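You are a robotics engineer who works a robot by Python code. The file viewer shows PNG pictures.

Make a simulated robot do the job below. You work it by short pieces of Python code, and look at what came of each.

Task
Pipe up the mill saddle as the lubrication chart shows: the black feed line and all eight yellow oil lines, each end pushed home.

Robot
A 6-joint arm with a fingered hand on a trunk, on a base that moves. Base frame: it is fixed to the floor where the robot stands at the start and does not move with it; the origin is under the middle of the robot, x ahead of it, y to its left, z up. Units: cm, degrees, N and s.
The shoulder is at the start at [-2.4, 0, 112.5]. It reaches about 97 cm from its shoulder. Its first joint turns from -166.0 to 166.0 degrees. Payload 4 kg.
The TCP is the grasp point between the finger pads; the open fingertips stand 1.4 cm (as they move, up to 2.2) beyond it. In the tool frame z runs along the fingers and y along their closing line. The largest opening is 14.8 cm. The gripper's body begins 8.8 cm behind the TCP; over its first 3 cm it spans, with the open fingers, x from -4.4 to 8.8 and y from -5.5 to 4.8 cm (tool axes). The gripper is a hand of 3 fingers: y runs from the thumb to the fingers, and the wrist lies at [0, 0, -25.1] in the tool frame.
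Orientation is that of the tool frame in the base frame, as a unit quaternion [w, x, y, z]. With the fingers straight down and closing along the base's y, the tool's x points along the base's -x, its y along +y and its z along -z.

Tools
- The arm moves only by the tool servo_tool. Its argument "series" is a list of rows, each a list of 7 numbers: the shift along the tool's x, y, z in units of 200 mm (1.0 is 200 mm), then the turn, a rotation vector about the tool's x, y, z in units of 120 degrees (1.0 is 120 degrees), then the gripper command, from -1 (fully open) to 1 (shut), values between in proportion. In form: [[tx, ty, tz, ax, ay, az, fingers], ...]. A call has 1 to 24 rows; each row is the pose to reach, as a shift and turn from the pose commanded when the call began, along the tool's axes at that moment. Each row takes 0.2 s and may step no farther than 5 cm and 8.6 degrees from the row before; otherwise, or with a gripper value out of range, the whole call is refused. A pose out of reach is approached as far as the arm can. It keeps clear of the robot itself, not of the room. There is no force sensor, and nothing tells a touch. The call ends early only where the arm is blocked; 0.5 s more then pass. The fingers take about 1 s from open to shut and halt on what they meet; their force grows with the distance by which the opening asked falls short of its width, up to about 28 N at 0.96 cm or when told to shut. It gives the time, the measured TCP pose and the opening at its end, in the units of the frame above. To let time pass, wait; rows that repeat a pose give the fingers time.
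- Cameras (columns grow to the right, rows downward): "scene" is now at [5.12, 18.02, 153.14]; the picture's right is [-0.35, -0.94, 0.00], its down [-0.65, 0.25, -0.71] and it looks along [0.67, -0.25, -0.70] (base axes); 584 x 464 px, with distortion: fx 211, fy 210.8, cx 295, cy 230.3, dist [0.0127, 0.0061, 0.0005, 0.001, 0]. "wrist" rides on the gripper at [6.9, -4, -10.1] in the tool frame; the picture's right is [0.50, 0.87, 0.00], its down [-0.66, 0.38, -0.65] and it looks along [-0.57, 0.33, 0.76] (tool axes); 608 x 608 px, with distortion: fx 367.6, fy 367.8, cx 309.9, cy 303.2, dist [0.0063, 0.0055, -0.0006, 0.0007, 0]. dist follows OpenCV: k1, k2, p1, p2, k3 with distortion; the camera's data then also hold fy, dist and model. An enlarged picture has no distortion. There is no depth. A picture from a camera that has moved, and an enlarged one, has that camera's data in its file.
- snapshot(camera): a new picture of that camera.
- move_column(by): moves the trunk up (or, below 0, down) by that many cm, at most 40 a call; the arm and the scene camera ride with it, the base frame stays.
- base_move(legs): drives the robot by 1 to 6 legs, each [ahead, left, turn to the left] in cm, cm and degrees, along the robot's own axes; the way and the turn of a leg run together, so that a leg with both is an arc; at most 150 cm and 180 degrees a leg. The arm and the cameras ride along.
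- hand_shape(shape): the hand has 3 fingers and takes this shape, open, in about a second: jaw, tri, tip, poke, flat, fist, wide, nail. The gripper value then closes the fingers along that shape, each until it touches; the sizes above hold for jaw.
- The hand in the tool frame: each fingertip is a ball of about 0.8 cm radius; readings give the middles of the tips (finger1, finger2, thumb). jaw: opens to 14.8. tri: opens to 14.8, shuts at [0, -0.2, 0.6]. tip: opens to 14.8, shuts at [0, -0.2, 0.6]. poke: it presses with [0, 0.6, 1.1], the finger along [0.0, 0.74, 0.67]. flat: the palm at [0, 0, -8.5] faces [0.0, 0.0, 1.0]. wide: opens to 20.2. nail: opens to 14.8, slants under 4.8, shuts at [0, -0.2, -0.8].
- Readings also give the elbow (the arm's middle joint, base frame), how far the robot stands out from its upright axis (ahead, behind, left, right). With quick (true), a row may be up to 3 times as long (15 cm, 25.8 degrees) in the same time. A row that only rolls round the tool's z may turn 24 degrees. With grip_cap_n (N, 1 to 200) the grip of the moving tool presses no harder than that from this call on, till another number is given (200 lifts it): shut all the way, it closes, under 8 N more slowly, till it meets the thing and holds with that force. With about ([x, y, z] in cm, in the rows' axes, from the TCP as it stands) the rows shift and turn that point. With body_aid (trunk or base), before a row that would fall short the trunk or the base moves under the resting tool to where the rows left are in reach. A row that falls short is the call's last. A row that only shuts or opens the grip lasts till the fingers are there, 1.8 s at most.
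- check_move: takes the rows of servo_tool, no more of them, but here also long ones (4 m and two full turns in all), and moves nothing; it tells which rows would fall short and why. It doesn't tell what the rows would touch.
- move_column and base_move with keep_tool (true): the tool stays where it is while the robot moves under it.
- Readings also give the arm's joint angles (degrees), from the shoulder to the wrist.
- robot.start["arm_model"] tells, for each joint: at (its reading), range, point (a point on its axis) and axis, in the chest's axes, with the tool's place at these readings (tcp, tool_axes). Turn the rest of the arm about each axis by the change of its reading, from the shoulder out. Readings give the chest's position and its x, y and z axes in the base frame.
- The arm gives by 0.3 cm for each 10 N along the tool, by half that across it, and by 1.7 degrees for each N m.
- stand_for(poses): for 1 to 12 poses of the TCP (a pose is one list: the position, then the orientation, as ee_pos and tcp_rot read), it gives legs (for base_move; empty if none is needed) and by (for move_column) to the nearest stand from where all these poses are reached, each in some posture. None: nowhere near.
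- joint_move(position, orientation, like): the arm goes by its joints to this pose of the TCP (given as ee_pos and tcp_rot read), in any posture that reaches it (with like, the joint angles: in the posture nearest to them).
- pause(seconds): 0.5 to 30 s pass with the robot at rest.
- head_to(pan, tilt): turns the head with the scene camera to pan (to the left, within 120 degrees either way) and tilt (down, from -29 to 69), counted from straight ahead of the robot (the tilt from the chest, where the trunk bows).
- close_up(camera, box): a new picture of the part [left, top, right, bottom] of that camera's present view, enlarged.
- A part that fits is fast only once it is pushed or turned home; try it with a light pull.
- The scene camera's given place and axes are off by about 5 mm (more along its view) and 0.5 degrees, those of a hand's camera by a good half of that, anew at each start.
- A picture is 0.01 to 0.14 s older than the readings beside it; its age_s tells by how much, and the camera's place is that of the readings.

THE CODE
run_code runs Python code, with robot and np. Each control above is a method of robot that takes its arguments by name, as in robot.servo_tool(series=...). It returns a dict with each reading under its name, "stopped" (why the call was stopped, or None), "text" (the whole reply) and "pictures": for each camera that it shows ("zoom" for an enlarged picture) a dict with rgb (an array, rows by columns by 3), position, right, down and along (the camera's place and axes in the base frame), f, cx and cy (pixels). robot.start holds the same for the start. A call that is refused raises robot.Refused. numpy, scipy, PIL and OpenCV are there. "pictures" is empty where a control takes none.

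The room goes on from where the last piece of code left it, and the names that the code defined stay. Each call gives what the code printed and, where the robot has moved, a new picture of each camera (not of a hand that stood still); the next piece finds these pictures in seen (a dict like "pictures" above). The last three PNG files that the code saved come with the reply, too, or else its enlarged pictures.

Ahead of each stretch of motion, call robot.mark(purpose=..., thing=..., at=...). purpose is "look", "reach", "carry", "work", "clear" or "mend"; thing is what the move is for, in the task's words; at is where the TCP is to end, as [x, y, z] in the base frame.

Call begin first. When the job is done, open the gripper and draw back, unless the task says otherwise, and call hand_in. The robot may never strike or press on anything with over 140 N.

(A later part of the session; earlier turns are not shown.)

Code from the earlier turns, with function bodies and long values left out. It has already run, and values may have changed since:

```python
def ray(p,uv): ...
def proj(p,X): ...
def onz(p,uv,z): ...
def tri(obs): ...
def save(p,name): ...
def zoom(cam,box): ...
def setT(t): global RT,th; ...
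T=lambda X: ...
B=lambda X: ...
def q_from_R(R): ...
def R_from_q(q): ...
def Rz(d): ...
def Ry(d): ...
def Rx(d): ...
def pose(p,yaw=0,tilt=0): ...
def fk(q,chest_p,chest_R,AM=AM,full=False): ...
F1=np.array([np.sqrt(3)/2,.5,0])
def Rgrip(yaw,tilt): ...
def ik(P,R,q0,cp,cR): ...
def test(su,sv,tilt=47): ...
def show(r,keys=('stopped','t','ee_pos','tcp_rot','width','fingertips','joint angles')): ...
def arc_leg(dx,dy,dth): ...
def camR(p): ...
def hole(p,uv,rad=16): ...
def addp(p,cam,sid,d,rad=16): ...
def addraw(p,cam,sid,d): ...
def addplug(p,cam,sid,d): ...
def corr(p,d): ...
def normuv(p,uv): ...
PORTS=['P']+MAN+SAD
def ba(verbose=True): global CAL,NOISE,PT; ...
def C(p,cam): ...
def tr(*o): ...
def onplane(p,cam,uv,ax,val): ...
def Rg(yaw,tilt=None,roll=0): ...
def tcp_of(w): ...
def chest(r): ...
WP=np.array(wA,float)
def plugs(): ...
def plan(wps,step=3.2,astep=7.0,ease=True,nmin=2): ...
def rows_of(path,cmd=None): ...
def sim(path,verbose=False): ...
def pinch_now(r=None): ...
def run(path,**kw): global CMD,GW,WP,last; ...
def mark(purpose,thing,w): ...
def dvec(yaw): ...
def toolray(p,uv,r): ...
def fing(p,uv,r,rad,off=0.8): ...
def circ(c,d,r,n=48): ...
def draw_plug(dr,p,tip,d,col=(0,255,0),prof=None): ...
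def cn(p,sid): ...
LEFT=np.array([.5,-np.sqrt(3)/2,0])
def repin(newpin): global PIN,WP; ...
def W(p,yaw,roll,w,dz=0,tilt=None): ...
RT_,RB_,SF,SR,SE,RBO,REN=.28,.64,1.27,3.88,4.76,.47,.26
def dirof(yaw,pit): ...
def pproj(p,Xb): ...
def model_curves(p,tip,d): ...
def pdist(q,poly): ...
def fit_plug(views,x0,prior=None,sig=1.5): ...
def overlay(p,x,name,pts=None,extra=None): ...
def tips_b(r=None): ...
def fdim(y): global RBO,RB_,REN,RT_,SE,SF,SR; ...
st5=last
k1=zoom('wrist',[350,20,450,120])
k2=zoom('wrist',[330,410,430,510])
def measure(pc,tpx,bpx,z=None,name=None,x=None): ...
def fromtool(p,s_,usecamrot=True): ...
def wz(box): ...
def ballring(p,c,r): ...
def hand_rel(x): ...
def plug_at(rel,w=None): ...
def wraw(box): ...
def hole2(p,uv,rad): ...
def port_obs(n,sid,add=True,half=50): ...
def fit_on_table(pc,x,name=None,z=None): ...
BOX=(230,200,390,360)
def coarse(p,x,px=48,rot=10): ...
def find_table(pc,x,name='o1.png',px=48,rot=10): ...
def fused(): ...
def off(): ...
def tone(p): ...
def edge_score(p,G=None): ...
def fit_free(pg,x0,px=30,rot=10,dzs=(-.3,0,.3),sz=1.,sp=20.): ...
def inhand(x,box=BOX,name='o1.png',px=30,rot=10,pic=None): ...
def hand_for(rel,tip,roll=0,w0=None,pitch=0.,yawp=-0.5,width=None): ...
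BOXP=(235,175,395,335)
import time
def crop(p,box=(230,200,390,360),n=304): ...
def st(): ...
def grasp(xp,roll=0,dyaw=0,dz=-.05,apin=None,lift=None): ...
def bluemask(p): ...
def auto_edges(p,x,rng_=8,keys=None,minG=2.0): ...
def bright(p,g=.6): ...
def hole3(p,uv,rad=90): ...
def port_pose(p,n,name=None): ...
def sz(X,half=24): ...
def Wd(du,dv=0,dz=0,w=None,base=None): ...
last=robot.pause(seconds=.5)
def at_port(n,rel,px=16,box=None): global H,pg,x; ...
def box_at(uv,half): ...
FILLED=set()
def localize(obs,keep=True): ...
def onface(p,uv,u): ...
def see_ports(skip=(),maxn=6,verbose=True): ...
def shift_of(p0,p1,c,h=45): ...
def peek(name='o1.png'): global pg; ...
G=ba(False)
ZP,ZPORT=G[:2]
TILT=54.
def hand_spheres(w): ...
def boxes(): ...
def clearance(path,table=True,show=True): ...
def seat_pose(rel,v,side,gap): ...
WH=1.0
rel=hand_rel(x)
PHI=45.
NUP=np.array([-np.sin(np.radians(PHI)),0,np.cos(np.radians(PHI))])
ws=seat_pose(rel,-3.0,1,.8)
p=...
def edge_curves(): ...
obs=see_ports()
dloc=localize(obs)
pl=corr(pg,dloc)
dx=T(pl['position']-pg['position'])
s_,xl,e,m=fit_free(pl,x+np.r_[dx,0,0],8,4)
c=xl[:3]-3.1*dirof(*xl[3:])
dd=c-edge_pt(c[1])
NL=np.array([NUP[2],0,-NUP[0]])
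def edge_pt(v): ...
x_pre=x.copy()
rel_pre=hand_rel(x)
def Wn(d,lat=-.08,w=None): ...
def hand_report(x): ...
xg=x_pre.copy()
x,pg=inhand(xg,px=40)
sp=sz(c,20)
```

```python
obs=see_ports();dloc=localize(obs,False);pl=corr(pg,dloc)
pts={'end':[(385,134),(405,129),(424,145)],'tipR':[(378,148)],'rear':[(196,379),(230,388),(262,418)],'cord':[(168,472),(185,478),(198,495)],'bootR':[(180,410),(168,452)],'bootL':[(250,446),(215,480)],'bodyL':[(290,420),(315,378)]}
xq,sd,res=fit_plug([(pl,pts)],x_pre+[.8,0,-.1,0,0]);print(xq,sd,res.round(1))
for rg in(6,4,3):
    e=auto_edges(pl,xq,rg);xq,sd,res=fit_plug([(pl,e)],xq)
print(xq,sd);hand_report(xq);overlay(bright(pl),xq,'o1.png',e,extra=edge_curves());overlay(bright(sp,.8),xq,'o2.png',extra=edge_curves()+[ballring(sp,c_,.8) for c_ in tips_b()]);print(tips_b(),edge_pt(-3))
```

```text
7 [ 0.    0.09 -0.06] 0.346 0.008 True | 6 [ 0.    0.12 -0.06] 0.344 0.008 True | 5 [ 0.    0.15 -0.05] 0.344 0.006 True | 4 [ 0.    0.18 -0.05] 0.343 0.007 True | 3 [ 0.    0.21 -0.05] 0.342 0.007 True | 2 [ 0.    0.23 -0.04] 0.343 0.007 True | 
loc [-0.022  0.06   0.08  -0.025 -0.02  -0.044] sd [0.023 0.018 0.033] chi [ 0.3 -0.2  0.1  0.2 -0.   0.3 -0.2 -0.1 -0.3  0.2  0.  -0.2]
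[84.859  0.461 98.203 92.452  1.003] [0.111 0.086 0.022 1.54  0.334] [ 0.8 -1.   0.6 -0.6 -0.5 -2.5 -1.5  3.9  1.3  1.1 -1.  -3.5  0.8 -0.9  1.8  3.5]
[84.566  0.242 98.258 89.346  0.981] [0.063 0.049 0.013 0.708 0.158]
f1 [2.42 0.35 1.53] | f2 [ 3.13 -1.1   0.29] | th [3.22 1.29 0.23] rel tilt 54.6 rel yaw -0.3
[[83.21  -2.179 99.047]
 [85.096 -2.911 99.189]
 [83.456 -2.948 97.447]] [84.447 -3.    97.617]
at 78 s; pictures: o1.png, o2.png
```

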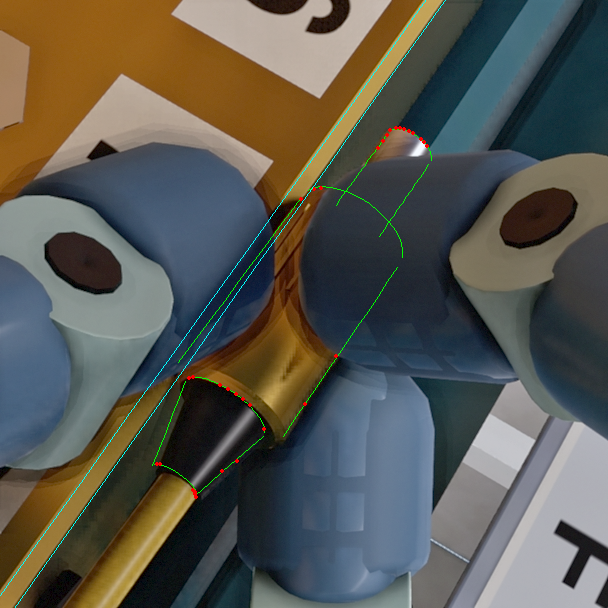

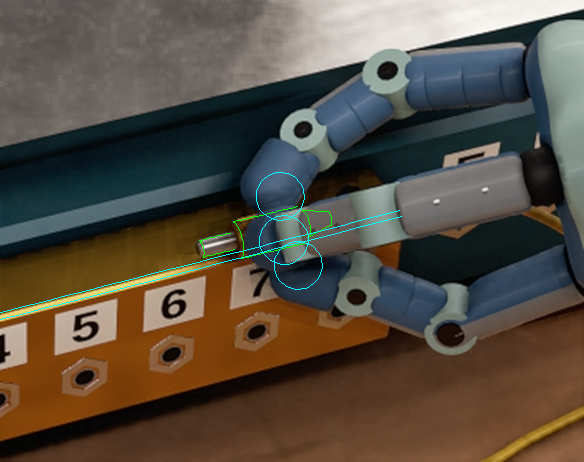

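```python
w1=np.r_[WP,WH];w1[5]=-39;w1[0]-=.05;w1[2]+=.1
wm=(np.r_[WP,WH]+w1)/2
run([wm,w1,w1],grip_cap_n=1);time.sleep(1)
x,pg=inhand(xq,px=30);overlay(bright(pg),x,'o1.png',extra=edge_curves());print(tips_b())
sp=sz(c,20);overlay(bright(sp,.8),x,'o2.png')
```

```text
t 79.0 pinch [84.54 -2.91 97.64] err [ 0.1  -0.02 -0.05] rot [-0.   -0.23 -0.28] w 1.39 [[1.05, 0.57, 0.47], [-1.28, 0.9, 0.6], [0.0, -1.3, 0.51]] q [32.1, 49.0, 0.0, 78.3, -111.0, -79.7, 61.5]
plug [84.06  0.27 98.44 87.    2.25] score 5.8 res 0.28
f1 [2.05 0.02 0.81] | f2 [ 2.94 -1.48 -0.78] | th [ 3.14  1.06 -0.72] rel tilt 54.8 rel yaw -2.9
[[83.426 -1.774 98.984]
 [85.542 -2.761 98.664]
 [83.533 -2.792 97.099]]
at 79 s; pictures: scene, wrist, o1.png, o2.png
```

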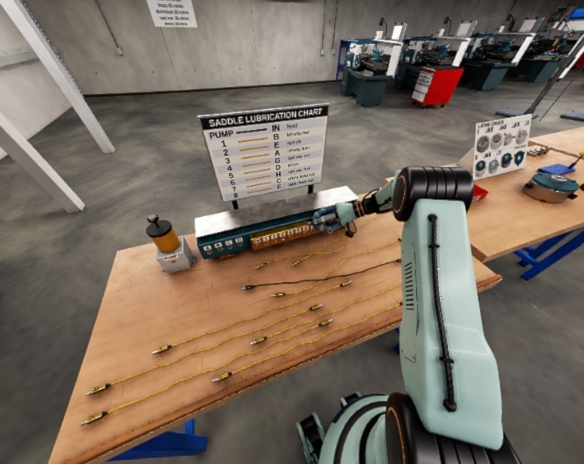

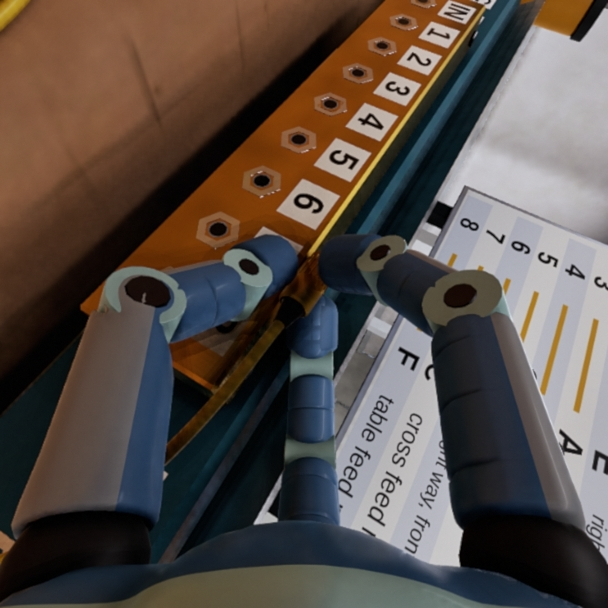

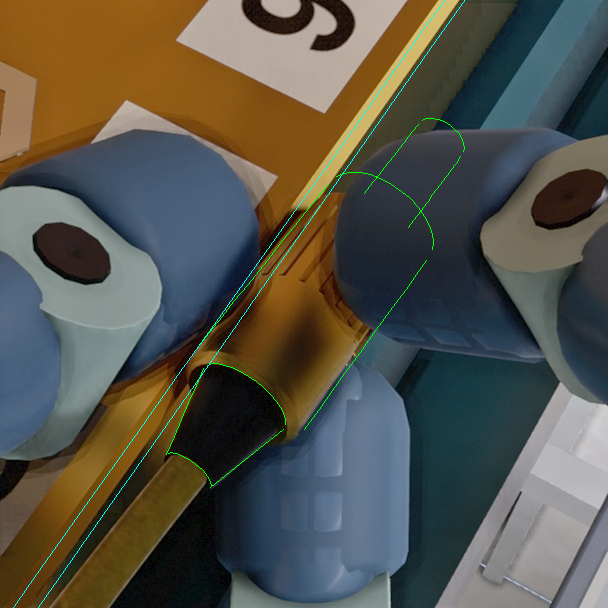

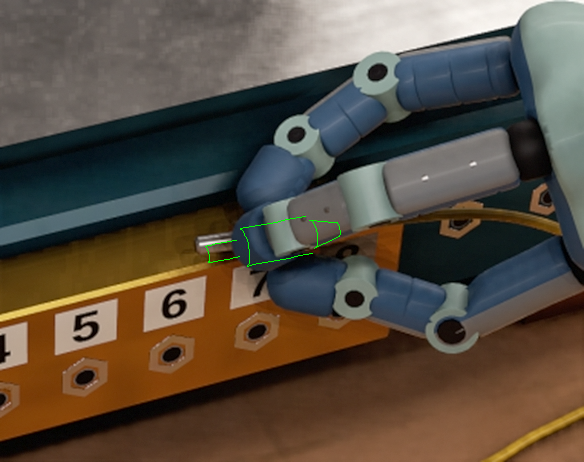

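```python
WH=0.6;w0=np.r_[WP,WH]
run([Wn(0,0),Wn(-.1,0),Wn(-.6,0),Wn(-1.4,0)],grip_cap_n=9);time.sleep(1.5)
pg=wz(BOX);overlay(bright(pg),None,'o1.png');print(tips_b())
sp=sz(c,20);overlay(bright(sp,.8),None,'o2.png')
```

```text
t 80.6 pinch [83.51 -2.83 98.75] err [0.06 0.06 0.07] rot [-0.17 -0.16 -0.33] w 1.38 [[1.04, 0.51, 0.42], [-1.18, 0.78, 0.49], [-0.06, -1.26, 0.49]] q [32.6, 46.6, 0.0, 81.3, -111.2, -79.8, 60.8]
[[ 82.363  -1.748 100.06 ]
 [ 84.339  -2.747  99.74 ]
 [ 82.56   -2.744  98.239]]
at 81 s; pictures: scene, wrist, o1.png, o2.png
```

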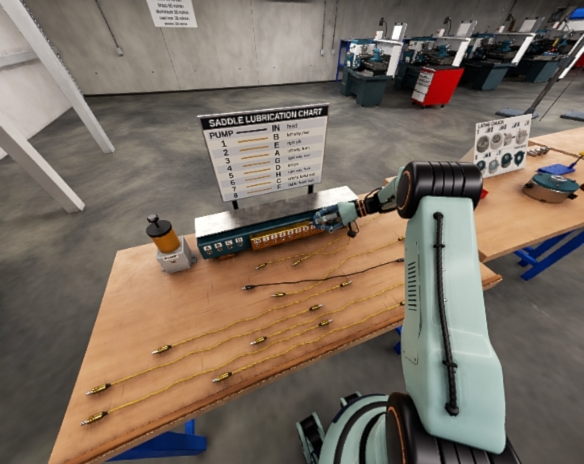

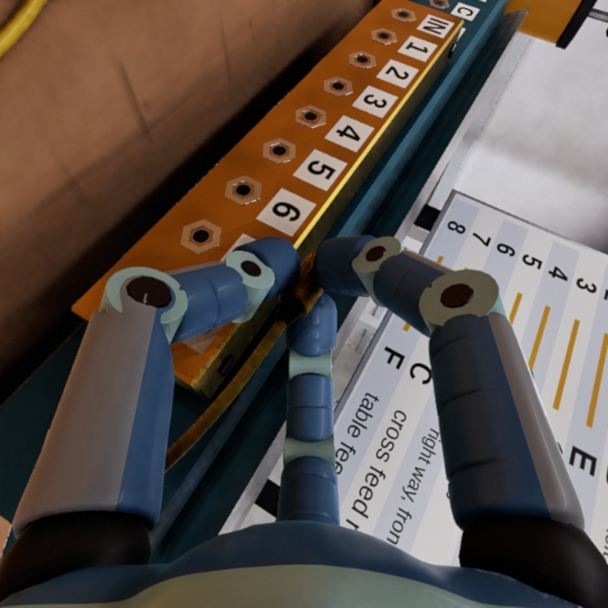

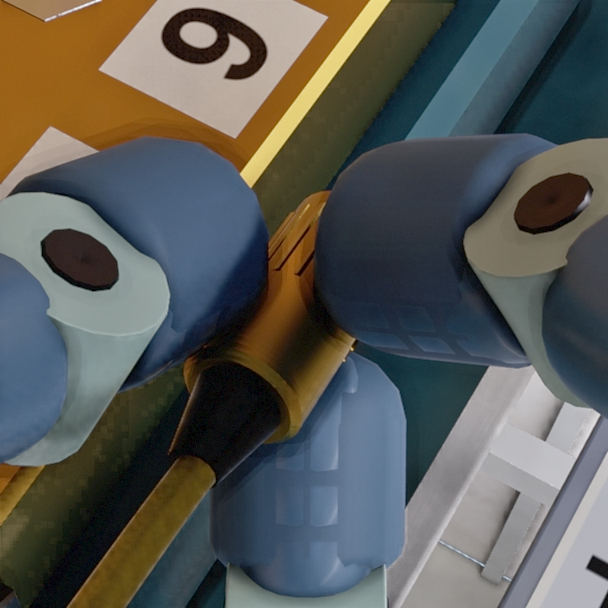

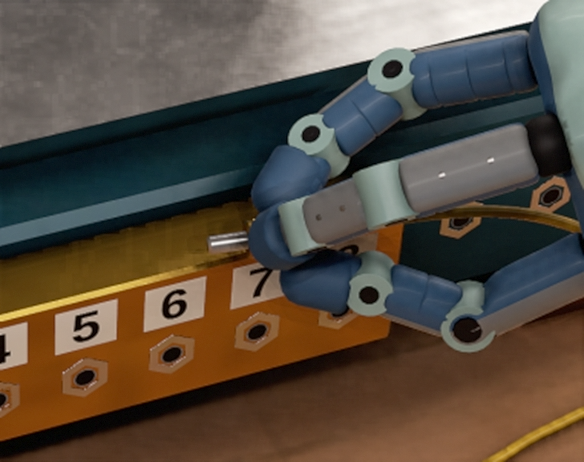

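```python
obs=see_ports();dloc=localize(obs);pl=corr(pg,dloc)
def scene_fix(sp,names=None,rad=14):
    """shift the enlarged head picture's principal point so that the visible ports match"""
    D=[]
    for n in names or [n for n in PORTS if n not in FILLED]:
        uv=pproj(sp,PT[n])[0]
        if not(20<uv[0]<sp['rgb'].shape[1]-20 and 20<uv[1]<sp['rgb'].shape[0]-20): continue
        try:
            X,r=port_pose(sp,n)
            if .29<r<.39 and np.linalg.norm(X-PT[n])<.5: D.append(pproj(sp,X)[0]-uv)
        except Exception: pass
    q=dict(sp)
    if D: d=np.median(D,axis=0);q['cx']+=d[0];q['cy']+=d[1]
    print('scene fix',np.round(D,1).tolist());return q
sl=scene_fix(sp)
pw={'rear':[(205,367),(240,366),(270,390),(281,415)],'cord':[(178,456),(200,458),(215,478)],'bootR':[(192,398),(175,440)],'bootL':[(262,443),(228,472)],'bodyL':[(310,410),(335,376),(352,350)],'bodyR':[(275,235),(295,210)],'front':[(308,197),(325,192)]}
ps={'end':[(208,238),(208,243),(210,249)],'tipR':[(220,235),(238,232)],'tipL':[(222,250),(240,248)]}
print({k:pproj(sl,c)[[0,-1]].round(0).tolist() for k,c in model_curves(sl,x[:3]+NUP*1.4,dirof(*x[3:])).items() if k in('tipL','tipR')})
xq,sd,res=fit_plug([(pl,pw),(sl,ps)],np.r_[x[:3]+NUP*1.0,87,0]);print(xq,sd,res.round(1));hand_report(xq)
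overlay(bright(pl),xq,'o1.png',pw);overlay(bright(sl,.8),xq,'o2.png',ps)
```

```text
7 [0.   0.01 0.02] 0.342 0.008 True | 6 [0.   0.02 0.02] 0.339 0.007 True | 5 [0.   0.02 0.02] 0.339 0.007 True | 4 [0.   0.01 0.02] 0.339 0.007 True | 3 [0.   0.02 0.02] 0.339 0.007 True | 2 [0.   0.   0.02] 0.337 0.008 True | 
loc [-0.021  0.008 -0.004  0.012 -0.003 -0.01 ] sd [0.026 0.02  0.032] chi [ 0.1 -0.1 -0.3  0.   0.1  0.2  0.  -0.  -0.1  0.2  0.  -0.3]
scene fix [[0.9, -0.5], [1.0, -0.4], [1.2, -0.4], [0.6, 0.4]]
{'tipL': [[220.0, 243.0], [252.0, 237.0]], 'tipR': [[223.0, 260.0], [255.0, 254.0]]}
[83.846  0.371 99.093 78.832 -2.845] [0.044 0.029 0.027 0.758 0.409] [ -0.5  -2.7  -0.8   0.7   3.8   0.5   0.9  -1.5   0.2   0.3   0.4   0.7  -1.4  -1.7   1.5   0.5   0.1   0.6   0.1  -0.8   0.  -11.1 -11.2  10.5
  11. ]
f1 [2.41 0.26 1.32] | f2 [ 2.99 -1.15 -0.31] | th [ 3.26  1.16 -0.36] rel tilt 63.8 rel yaw -6.0
at 81 s; pictures: o1.png, o2.png
```

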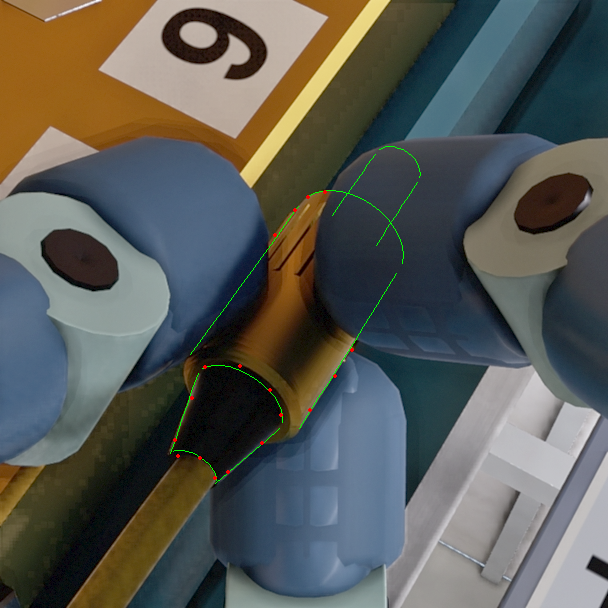

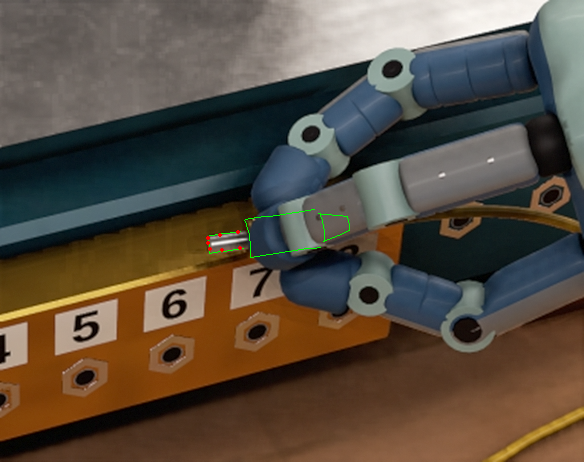

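```python
ps={'end':ps['end'],'tipL':ps['tipR'],'tipR':ps['tipL']}
xq,sd,res=fit_plug([(pl,pw),(sl,ps)],xq)
for rg in(4,3):
    e1=auto_edges(pl,xq,rg,keys=('rear','cord','bootL','bootR','bodyL','bodyR','front'));e2=auto_edges(sl,xq,2,keys=('end','tipL','tipR'))
    xq,sd,res=fit_plug([(pl,e1),(sl,e2)],xq,sig=1.)
print(xq,sd,np.abs(res).mean(),{k:len(v) for k,v in {**e1,**e2}.items()})
def unloc(xl,pl,pg):
    """pose found in the localized camera -> same pose relative to the read tool pose"""
    M=camR(pg)@camR(pl).T;X=T(pg['position']+M@(B(xl[:3])-pl['position']));d=T(M@B(dirof(xl[3],xl[4])));return np.r_[X,np.degrees(np.arctan2(d[1],d[0])),np.degrees(np.arcsin(d[2]))]
x=unloc(xq,pl,pg);rel=hand_rel(x);hand_report(x);cage_pic=pg
wE=hand_for(rel,PT['E']-[.9,0,0]);print(wE)
p=plan([[81,-5,99,70,56,-30,WH],[79.8,-9.5,96,30,60,-12,WH],wE],step=2.6,astep=7);p[:,6]=WH;print(sim(p));clearance(p);clearance([wE+[2.2,0,0,0,0,0,0]])
mark('carry','yellow oil line, plug for port E',wE)
run(p)
x,pg=inhand(plug_at(rel),box=BOXP,px=12,rot=4);print(hand_rel(x)[0],rel[0]);overlay(bright(pg),x,'o1.png');overlay(bright(pg),plug_at(rel),'o2.png')
```

```text
[83.872  0.401 99.063 79.446 -2.917] [0.021 0.018 0.016 0.448 0.239] 0.5195524687588274 {'bodyL': 2, 'bootL': 3, 'bodyR': 3, 'bootR': 6, 'front': 3, 'rear': 6, 'cord': 6, 'tipL': 11, 'tipR': 4, 'end': 4}
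f1 [2.45 0.29 1.35] | f2 [ 3.06 -1.12 -0.28] | th [ 3.3   1.19 -0.32] rel tilt 63.5 rel yaw -5.5
[ 82.999 -11.327  93.202   5.036  63.456   0.      0.6  ]
{'n': 15, 'err': np.float64(0.0), 'maxstep': np.float64(7.7), 'j6': (-79, -51), 'j4': 118, 'end': array([ 30.,  37.,   0., 118., -44., -51.,  78.])}
clear {'manifold': (1.27, 'f2', 0)}
clear {'manifold': (0.73, 'th', 0), 'saddle': (0.08, 'f1', 0)}
t 83.8 pinch [ 82.81 -11.29  93.08] err [-0.19  0.04 -0.12] rot [ 0.04 -0.12 -0.1 ] w 1.36 [[1.06, 0.63, 0.4], [-1.18, 0.78, 0.49], [-0.06, -1.26, 0.49]] q [30.3, 37.4, 0.0, 117.3, -44.2, -51.4, 77.7]
plug [ 86.28 -11.33  93.58   2.11  -2.17] score 5.7 res 0.44
f1 [2.71 0.18 1.36] | f2 [ 3.33 -1.1  -0.37] | th [ 3.46  1.22 -0.42] rel tilt 65.7 rel yaw -2.8
[0.757 0.813 3.301] [0.683 0.926 3.129]
at 84 s; pictures: scene, wrist, o1.png, o2.png
```

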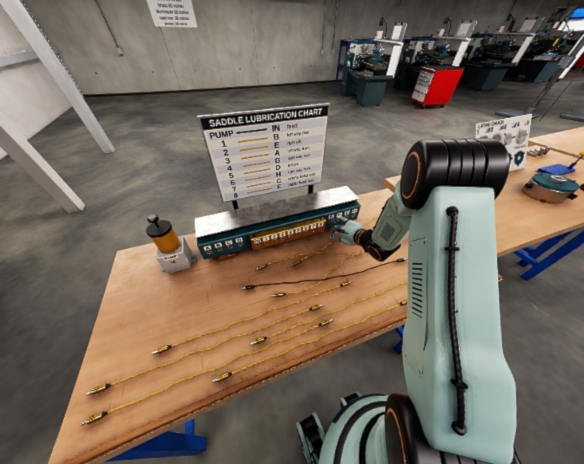

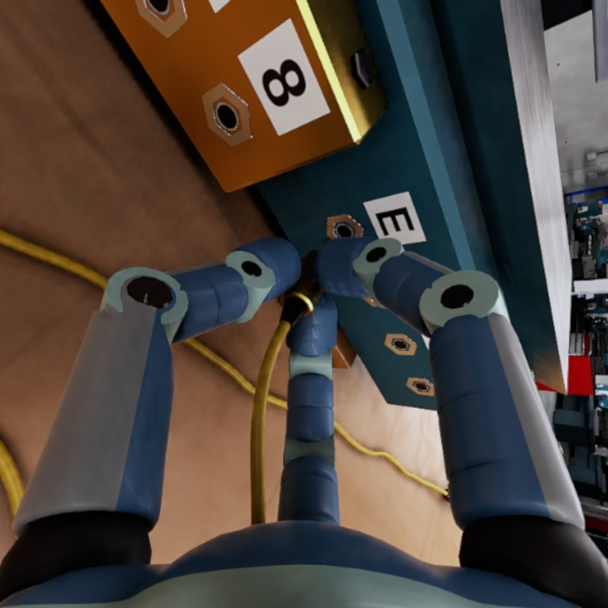

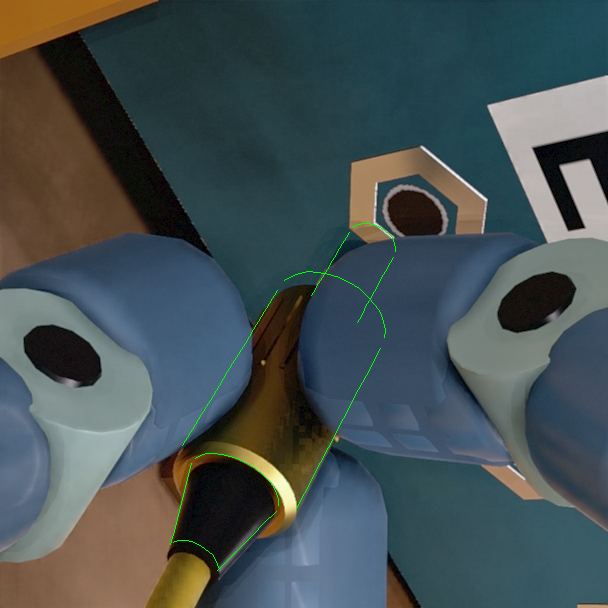

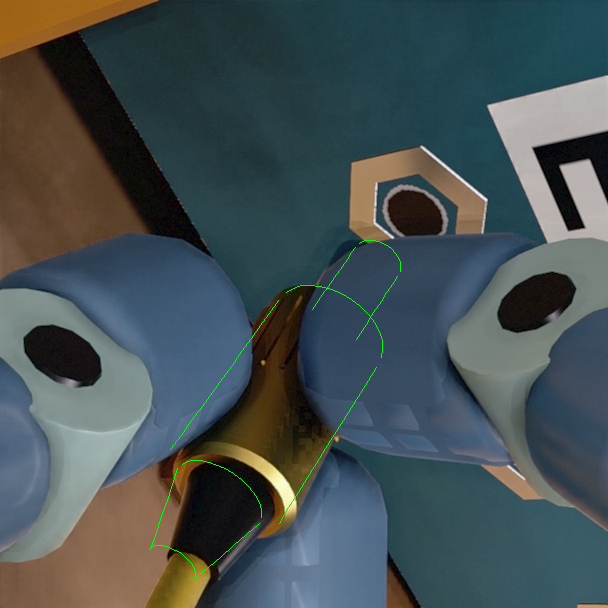

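```python
NOTIP=('rear','cord','bootL','bootR','bodyL','bodyR','front')
def refit(pg,rel,pts=None,sg=.04,keys=NOTIP,name='o1.png',rgs=(7,4,3)):
    x0=plug_at(rel);c0=x0[:3]-3.0*dirof(*x0[3:]);pr=lambda y:np.r_[(y[:3]-3.0*dirof(*y[3:])-c0)/sg,(y[3:]-x0[3:])/10]
    x=x0.copy()
    if pts: x,sd,res=fit_plug([(pg,pts)],x,pr)
    for rg in rgs:
        e=auto_edges(pg,x,rg,keys=keys);x,sd,res=fit_plug([(pg,e)],x,pr,sig=1.)
    print('plug',x.round(2),'sd',sd.round(2),'res',np.abs(res).mean().round(2),{k:len(v) for k,v in e.items()});hand_report(x);overlay(bright(pg),x,name,e);return x
x=refit(pg,rel,{'rear':[(192,461),(220,455),(255,470),(277,505)],'cord':[(172,556),(195,554),(217,572)],'bootR':[(186,490),(174,538)],'bootL':[(258,533),(228,565)],'bodyL':[(303,495),(328,448)],'front':[(290,287),(305,284)],'bodyR':[(256,325),(272,300)]},rgs=(4,3))
obs=see_ports();dloc=localize(obs);pl=corr(pg,dloc)
def reloc(x): return unloc(x,pg,pl)
xl=reloc(x);print(xl,PT['E']-xl[:3])
sp=sz(PT['E']-[2,0,0],20);sl=scene_fix(sp);overlay(bright(sl,.8),xl,'o2.png')
```

```text
plug [ 86.15 -11.47  93.4   -0.62  -5.84] sd [0.03 0.02 0.03 0.33 0.36] res 0.58 {'bodyL': 1, 'bootL': 1, 'bodyR': 1, 'bootR': 4, 'front': 5, 'rear': 2, 'cord': 3}
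f1 [2.69 0.19 1.39] | f2 [ 3.13 -1.11 -0.39] | th [ 3.38  1.21 -0.44] rel tilt 69.4 rel yaw -5.5
8 [ 0.   -0.04 -0.12] 0.343 0.01 True | E [ 0.   -0.06 -0.15] 0.34 0.03 True | G [ 0.   -0.12 -0.18] 0.346 0.01 True | H [ 0.   -0.17 -0.2 ] 0.346 0.009 True | 
loc [ 0.064 -0.043 -0.06   0.077  0.106 -0.122] sd [0.021 0.023 0.019] chi [-0.9  0.1  0.5  0.7  0.4 -0.2  0.4 -0.8]
[ 86.194 -11.428  93.509  -0.495  -5.786] [ 0.907 -0.078  0.275]
scene fix [[0.6, 0.8], [0.9, 0.6], [0.6, 1.1], [-0.2, 1.3], [-0.3, 1.3]]
at 84 s; pictures: o1.png, o2.png
```

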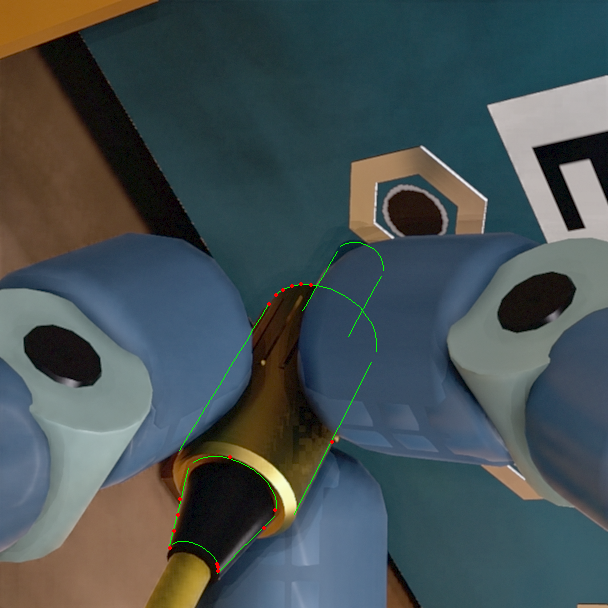

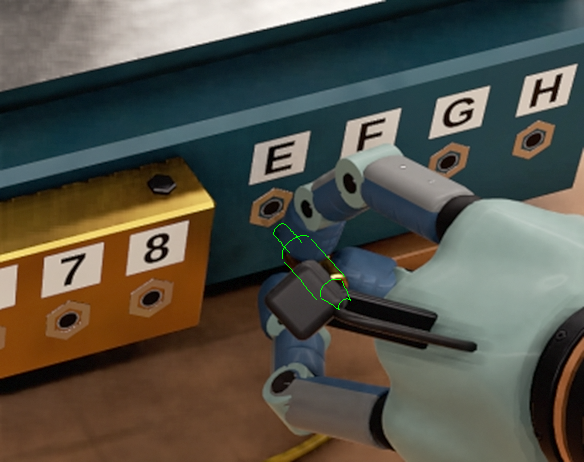

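```python
q1=wz([262,248,362,348]);overlay(bright(q1,.5),None,'o1.png')
pc=C(fromtool(k1,st5),'w');xk,_,_=measure(pc,(418,199),(184,313));d=dirof(*xk[3:])
overlay(bright(pc,.7),None,'o2.png',extra=[circ(xk[:3]-s*d,d,r) for s,r in((3.77,.63),(3.867,.54),(3.867,.469),(4.77,.26),(4.77,.2))])
pc2=C(fromtool(k2,st5),'w');xk2,_,_=measure(pc2,(443,83),(144,544));d=dirof(*xk2[3:])
overlay(bright(pc2,.7),None,'o3.png',extra=[circ(xk2[:3]-s*d,d,r) for s,r in((3.77,.63),(3.867,.54),(3.867,.469),(4.77,.26),(4.77,.2),(1.27,.54),(1.36,.63))])
```

```text
at 84 s; pictures: o1.png, o2.png, o3.png
```

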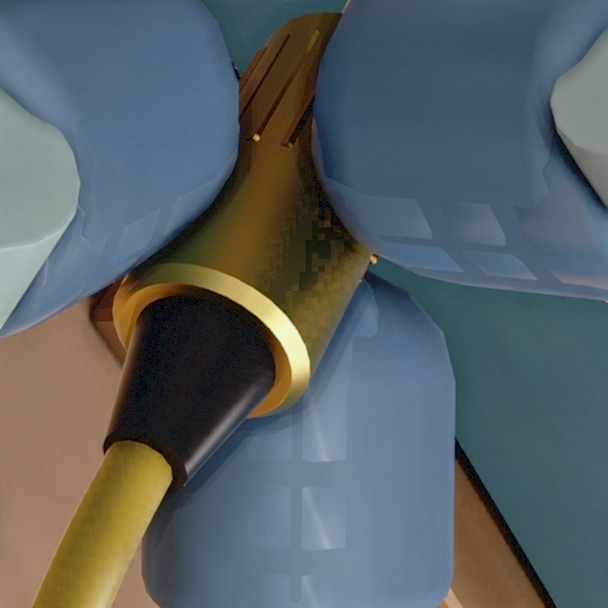

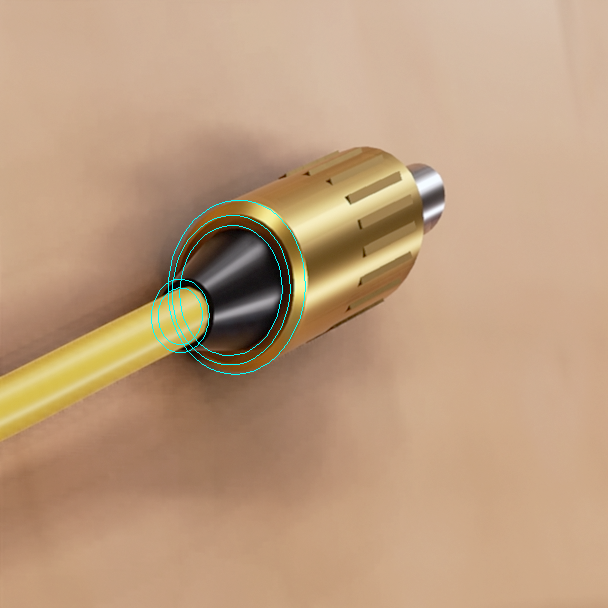

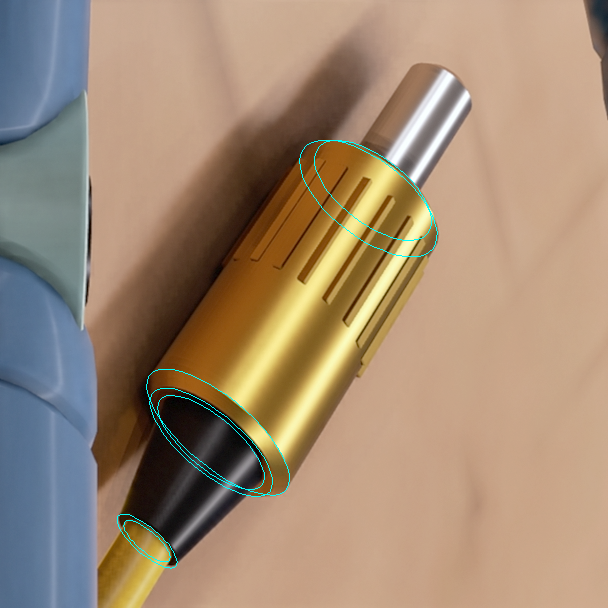

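```python
def model_curves(p,tip,d):
    o=T(p['position']);w=o-tip;wp=w-(w@d)*d;D=np.linalg.norm(wp);a=wp/D;b=np.cross(d,a)
    def ring(s,r,ang): ang=np.atleast_1d(ang);return tip-np.atleast_1d(s)[:,None]*d+np.atleast_1d(r)[:,None]*(np.cos(ang)[:,None]*a+np.sin(ang)[:,None]*b)
    out={};back=-(w@d)-4.3
    for sg,n in((1,'L'),(-1,'R')):
        out['tip'+n]=ring(np.linspace(.08,1.2,12),RT_,sg*np.arccos(RT_/D))
        out['body'+n]=ring(np.linspace(1.4,3.75,12),RB_,sg*np.arccos(RB_/D))
        out['boot'+n]=ring(np.linspace(SR+.1,SE,6),np.linspace(RBO-.023,.26,6),sg*np.arccos(np.clip((.36-.232*back)/D,-1,1)))
    an=np.radians(np.linspace(-75,75,15))
    out['end']=ring(.06,RT_,an);out['front']=ring(SF+.08,RB_,an);out['rear']=ring(SR,RBO,an);out['cord']=ring(SE-.02,.205,an)
    if back>3: out['ch1']=ring(3.775,RB_,np.radians(np.linspace(-110,110,21)));out['ch2']=ring(SR,.54,np.radians(np.linspace(-100,100,15)))
    return out
NOTIP=('rear','cord','bootL','bootR','bodyL','bodyR','front','ch1','ch2')
pts={'rear':[(146,309),(190,295),(240,312),(270,350)],'cord':[(112,445),(140,442),(168,464)],'ch1':[(113,310),(135,275),(180,263),(240,281),(290,322),(309,370),(298,400)],'ch2':[(125,315),(145,288),(185,281),(240,303),(280,345),(292,385)],'bootR':[(132,345),(110,420)],'bootL':[(245,425),(200,472)],'bodyL':[(315,358),(340,303),(366,255)],'front':[(280,26),(305,14),(335,12)]}
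x=refit(q1,hand_rel(x),pts,sg=.1,rgs=(4,3),name='o1.png');x_free=refit(q1,hand_rel(x),None,sg=5,rgs=(3,),name='o2.png');x2_=refit(q1,rel,pts,sg=.03,rgs=(4,3),name='o2.png')
for y in(x,x_free,x2_): print(PT['E']-reloc(y)[:3])
```

```text
plug [ 86.12 -11.37  93.24   1.44  -7.74] sd [0.04 0.02 0.03 0.25 0.36] res 0.46 {'bodyL': 1, 'bodyR': 1, 'bootR': 4, 'front': 2, 'rear': 4, 'cord': 8}
f1 [2.71 0.19 1.45] | f2 [ 3.15 -1.09 -0.34] | th [ 3.31  1.23 -0.39] rel tilt 71.3 rel yaw -3.5
plug [ 86.12 -11.38  93.23   1.4   -7.81] sd [0.05 0.02 0.03 0.29 0.41] res 0.4 {'bodyL': 1, 'bodyR': 1, 'bootR': 3, 'front': 2, 'rear': 5, 'cord': 7}
f1 [2.72 0.19 1.47] | f2 [ 3.16 -1.08 -0.33] | th [ 3.31  1.24 -0.38] rel tilt 71.4 rel yaw -3.5
Traceback (most recent call last):
  File "code84", line 16, in <module>
    x=refit(q1,hand_rel(x),pts,sg=.1,rgs=(4,3),name='o1.png');x_free=refit(q1,hand_rel(x),None,sg=5,rgs=(3,),name='o2.png');x2_=refit(q1,rel,pts,sg=.03,rgs=(4,3),name='o2.png')
                                                                                                                                ~~~~~^^^^^^^^^^^^^^^^^^^^^^^^^^^^^^^^^^^^^^^^^^^
  File "code82", line 6, in refit
    if pts: x,sd,res=fit_plug([(pg,pts)],x,pr)
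                     ~~~~~~~~^^^^^^^^^^^^^^^^^
  File "code30", line 32, in fit_plug
    s=least_squares(f,np.array(x0,float),x_scale=[.1,.1,.1,2,2],loss='soft_l1',f_scale=1.5)
  File "code30", line 30, in f
    poly=pproj(p,cs[k]);r+=[pdist(np.array(q,float),poly)/sig for q in l]
                 ~~^^^
KeyError: 'ch1'
at 84 s; pictures: o1.png, o2.png
```

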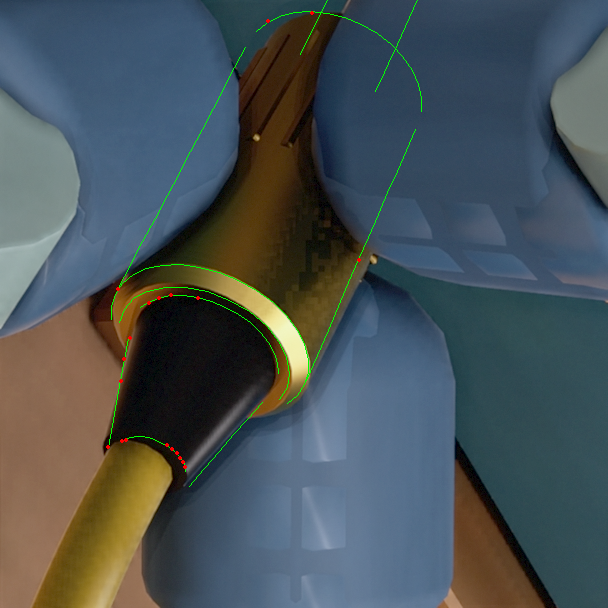

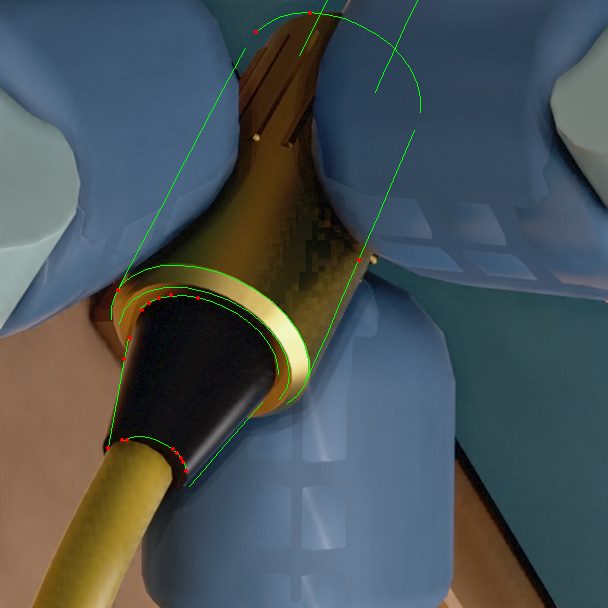

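```python
_mc=model_curves
def model_curves(p,tip,d):
    out=_mc(p,tip,d)
    if 'ch1' not in out:
        o=T(p['position']);w=o-tip;wp=w-(w@d)*d;a=wp/np.linalg.norm(wp);b=np.cross(d,a)
        for k,s,r in(('ch1',3.775,RB_),('ch2',SR,.54)):
            an=np.radians(np.linspace(-80,80,15));out[k]=tip-s*d+r*(np.cos(an)[:,None]*a+np.sin(an)[:,None]*b)
    return out
x=refit(q1,hand_rel(x),None,sg=5,keys=NOTIP,rgs=(4,3),name='o1.png');print(PT['E']-reloc(x)[:3])
xm=refit(q1,hand_rel(x),pts,sg=5,keys=NOTIP,rgs=(),name='o1.png') if False else fit_plug([(q1,pts)],x)[0];print(xm,PT['E']-reloc(xm)[:3])
overlay(bright(sl,.8),reloc(x),'o2.png')
```

```text
plug [ 86.13 -11.37  93.25   1.55  -7.46] sd [0.02 0.01 0.02 0.16 0.23] res 0.37 {'bodyL': 1, 'bodyR': 1, 'bootR': 3, 'front': 3, 'rear': 3, 'cord': 8, 'ch1': 13, 'ch2': 5}
f1 [2.72 0.19 1.45] | f2 [ 3.16 -1.09 -0.34] | th [ 3.32  1.23 -0.39] rel tilt 71.0 rel yaw -3.4
[ 0.925 -0.181  0.419]
[ 86.084 -11.388  93.405   0.598  -6.183] [ 0.971 -0.159  0.266]
at 84 s; pictures: o1.png, o2.png
```

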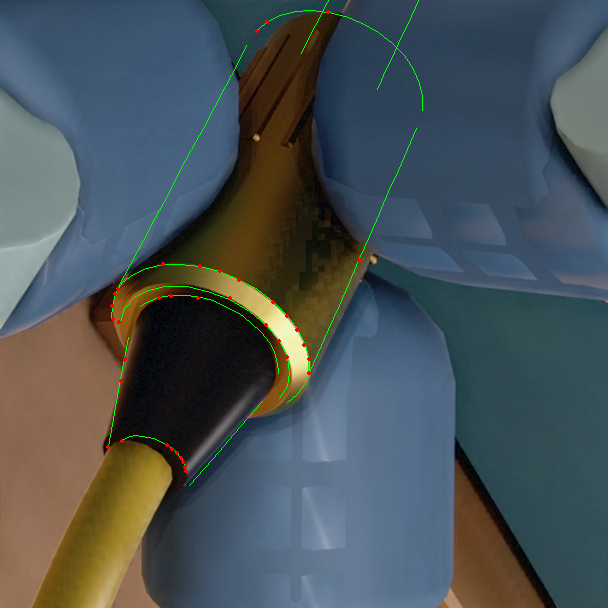

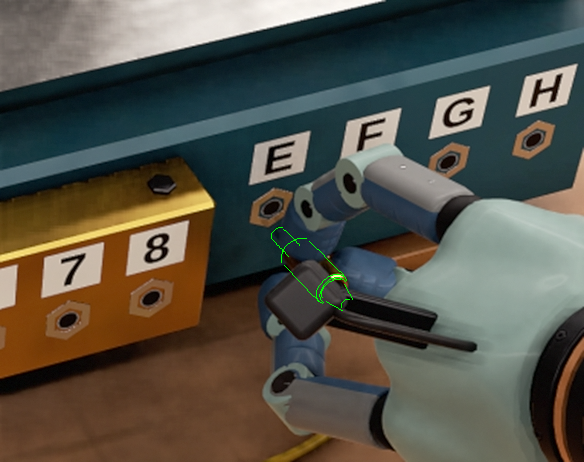

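```python
xa=(x+xm)/2;rel=hand_rel(xa);dl=PT['E']-reloc(xa)[:3]
def aligned(xa,rel,gap,n,roll=None,pitch=0.):
    """commanded waypoint that puts the tip 'gap' before port n, given the present localized fit"""
    xl=reloc(xa);xc=plug_at(rel,WP)      # where the model has it at the commanded pose
    e=xl-xc                                 # what the real plug differs by
    return hand_for(rel,PT[n]-[gap,0,0]-e[:3],roll=WP[5] if roll is None else roll,pitch=pitch-e[4],yawp=-np.degrees(G[2])-e[3])
w1=aligned(xa,rel,.3,'E');print(WP,w1)
mark('work','yellow oil line, plug into port E',w1+[1.6,0,0,0,0,0,0])
p=plan([w1],step=.6,astep=3);p[:,6]=WH;run(p)
BOXR=[262,248,362,348]
def look(n,pts=None,sg=.1,ports=True):
    global q1,x,pg,pl,dloc,xl,obs
    q1=wz(BOXR);x=refit(q1,rel,pts,sg=sg,keys=NOTIP,rgs=(10,6,4,3),name='o1.png');pg=wz(BOXP)
    obs=see_ports(verbose=False);dloc=localize(obs);pl=corr(pg,dloc);xl=reloc(x);print('tip to hole',(PT[n]-xl[:3]).round(2),'yaw,pitch',xl[3:].round(1),'rel',hand_rel(x)[0].round(2),rel[0].round(2))
    overlay(bright(pl),xl,'o2.png',extra=[circ(PT[n],np.array([1.,0,0]),.345)])
look('E')
```

```text
[ 82.999 -11.327  93.202   5.036  63.456   0.   ] [ 83.704 -11.397  93.173   3.286  70.242   0.      0.6  ]
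t 84.9 pinch [ 83.66 -11.36  93.11] err [-0.04  0.03 -0.06] rot [-0.25  0.09  0.02] w 1.35 [[0.96, 0.56, 0.41], [-1.18, 0.78, 0.49], [-0.06, -1.26, 0.49]] q [29.7, 40.7, 0.0, 117.9, -37.6, -60.2, 72.5]
plug [ 86.67 -11.49  93.93  -1.51   0.65] sd [0.02 0.01 0.02 0.15 0.24] res 0.46 {'bodyL': 1, 'bodyR': 1, 'bootR': 3, 'front': 2, 'rear': 2, 'cord': 10, 'ch1': 12, 'ch2': 3}
f1 [2.45 0.09 1.13] | f2 [ 2.88 -1.21 -0.53] | th [ 3.09  1.11 -0.58] rel tilt 69.5 rel yaw -4.8
loc [-0.057 -0.013  0.083  0.04  -0.022 -0.031] sd [0.021 0.024 0.019] chi [-0.1  0.2  0.1  0.2 -0.1 -0.5]
tip to hole [ 0.38 -0.02 -0.05] yaw,pitch [-1.5  0.6] rel [0.59 0.71 3.08] [0.48 0.69 3.26]
at 85 s; pictures: scene, wrist, o1.png, o2.png
```

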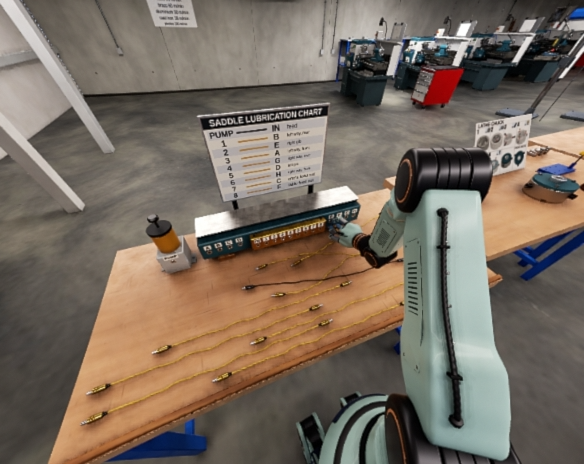

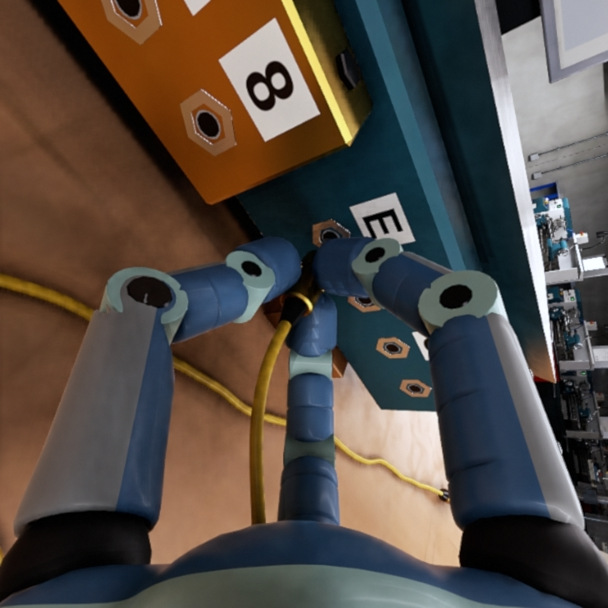

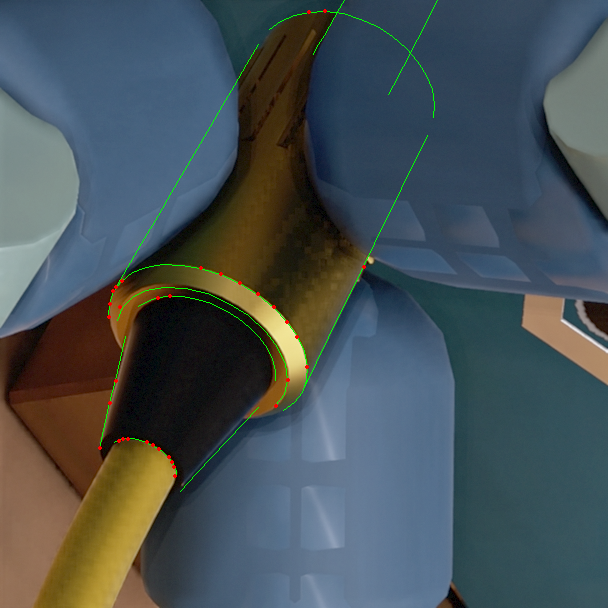

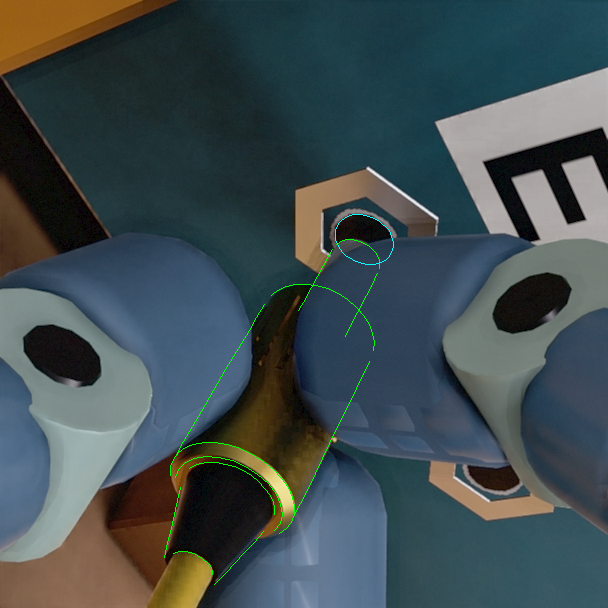

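```python
w0=np.r_[WP,WH];rel=hand_rel(x);ref=q1
run([Wd(.3,0,.02),Wd(.55,0,.02),Wd(.75,0,.02)]);look('E',sg=.3);print(shift_of(ref,q1,(200,350),70))
```

```text
t 85.9 pinch [ 84.39 -11.39  93.25] err [-0.06  0.01  0.06] rot [-0.31  0.13 -0.16] w 1.26 [[0.96, 0.56, 0.41], [-1.18, 0.72, 0.53], [-0.06, -1.26, 0.49]] q [29.3, 41.1, 0.0, 116.6, -37.4, -59.3, 73.0]
plug [ 87.43 -11.51  93.91   0.03   0.63] sd [0.   0.01 0.02 0.13 0.27] res 0.75 {'bootL': 1, 'bodyR': 2, 'bootR': 4, 'front': 3, 'rear': 2, 'cord': 2, 'ch1': 2, 'ch2': 9}
f1 [2.48 0.16 1.29] | f2 [ 2.92 -1.07 -0.41] | th [ 3.09  1.19 -0.42] rel tilt 69.5 rel yaw -3.1
loc [-0.066  0.008  0.084  0.008 -0.042  0.005] sd [0.02  0.022 0.018] chi [ 0.1  0.1 -0.  -0.  -0.2 -0.1 -0.1 -0. ]
tip to hole [-0.35  0.02 -0.02] yaw,pitch [0.  0.6] rel [0.55 0.65 3.16] [0.59 0.71 3.08]
(-2, 12, 0.98)
at 86 s; pictures: scene, wrist, o1.png, o2.png
```

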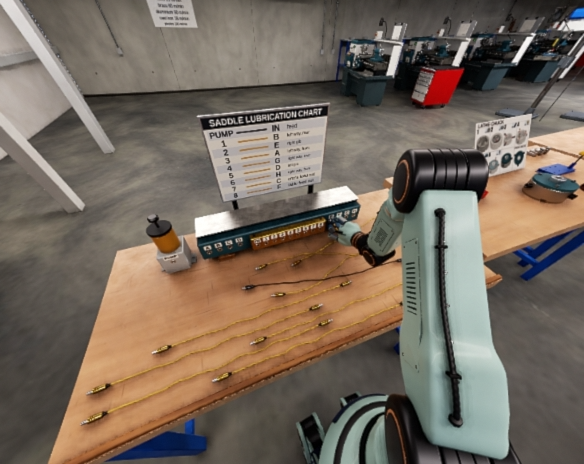

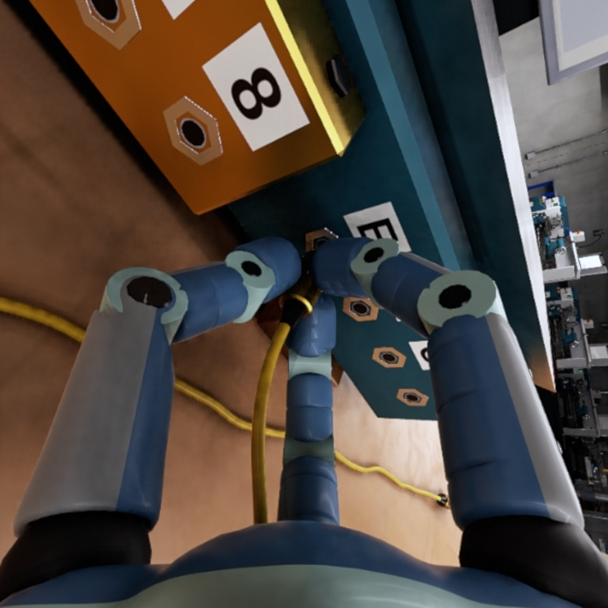

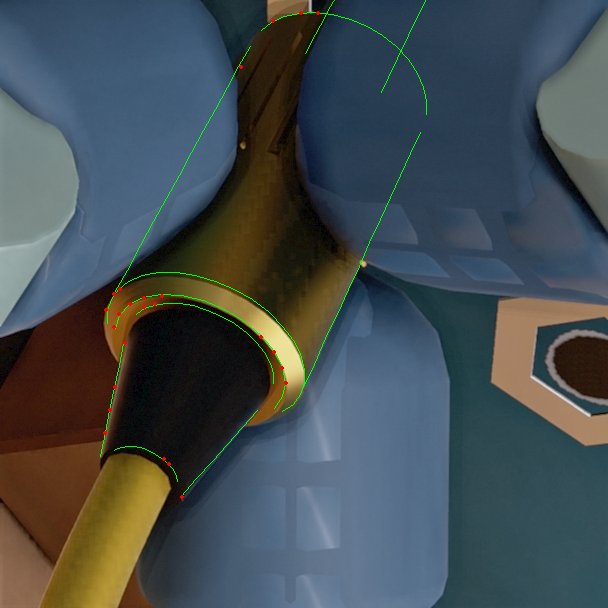

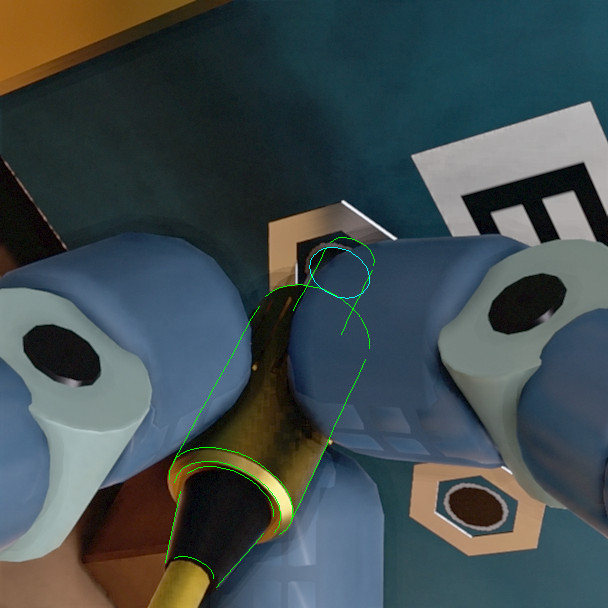

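```python
ref=q1;rel=hand_rel(x)
run([Wd(1.05,0,.02),Wd(1.35,0,.02)]);look('E',sg=.3);print(shift_of(ref,q1,(200,360),70))
```

```text
t 86.6 pinch [ 84.82 -11.48  93.04] err [-0.23 -0.08 -0.15] rot [-0.25  0.13 -0.25] w 1.29 [[0.89, 0.43, 0.38], [-1.18, 0.72, 0.53], [-0.06, -1.26, 0.49]] q [29.0, 41.4, 0.0, 115.7, -37.2, -58.7, 73.3]
plug [ 87.71 -11.5   93.82  -0.66  -0.77] sd [0.04 0.02 0.03 0.19 0.3 ] res 0.51 {'bootL': 1, 'bootR': 4, 'front': 5, 'rear': 6, 'cord': 1, 'ch1': 4, 'ch2': 3}
f1 [2.44 0.1  1.01] | f2 [ 2.75 -1.21 -0.6 ] | th [ 2.94  1.06 -0.61] rel tilt 70.9 rel yaw -3.7
loc [-0.025  0.019 -0.041 -0.018 -0.024  0.027] sd [0.02  0.021 0.018] chi [-0.  -0.2  0.2  0.2 -0.   0.2 -0.2 -0.1]
tip to hole [-0.56 -0.02 -0.03] yaw,pitch [-0.7 -0.8] rel [0.57 0.55 2.97] [0.55 0.65 3.16]
(-8, 8, 0.99)
at 87 s; pictures: scene, wrist, o1.png, o2.png
```

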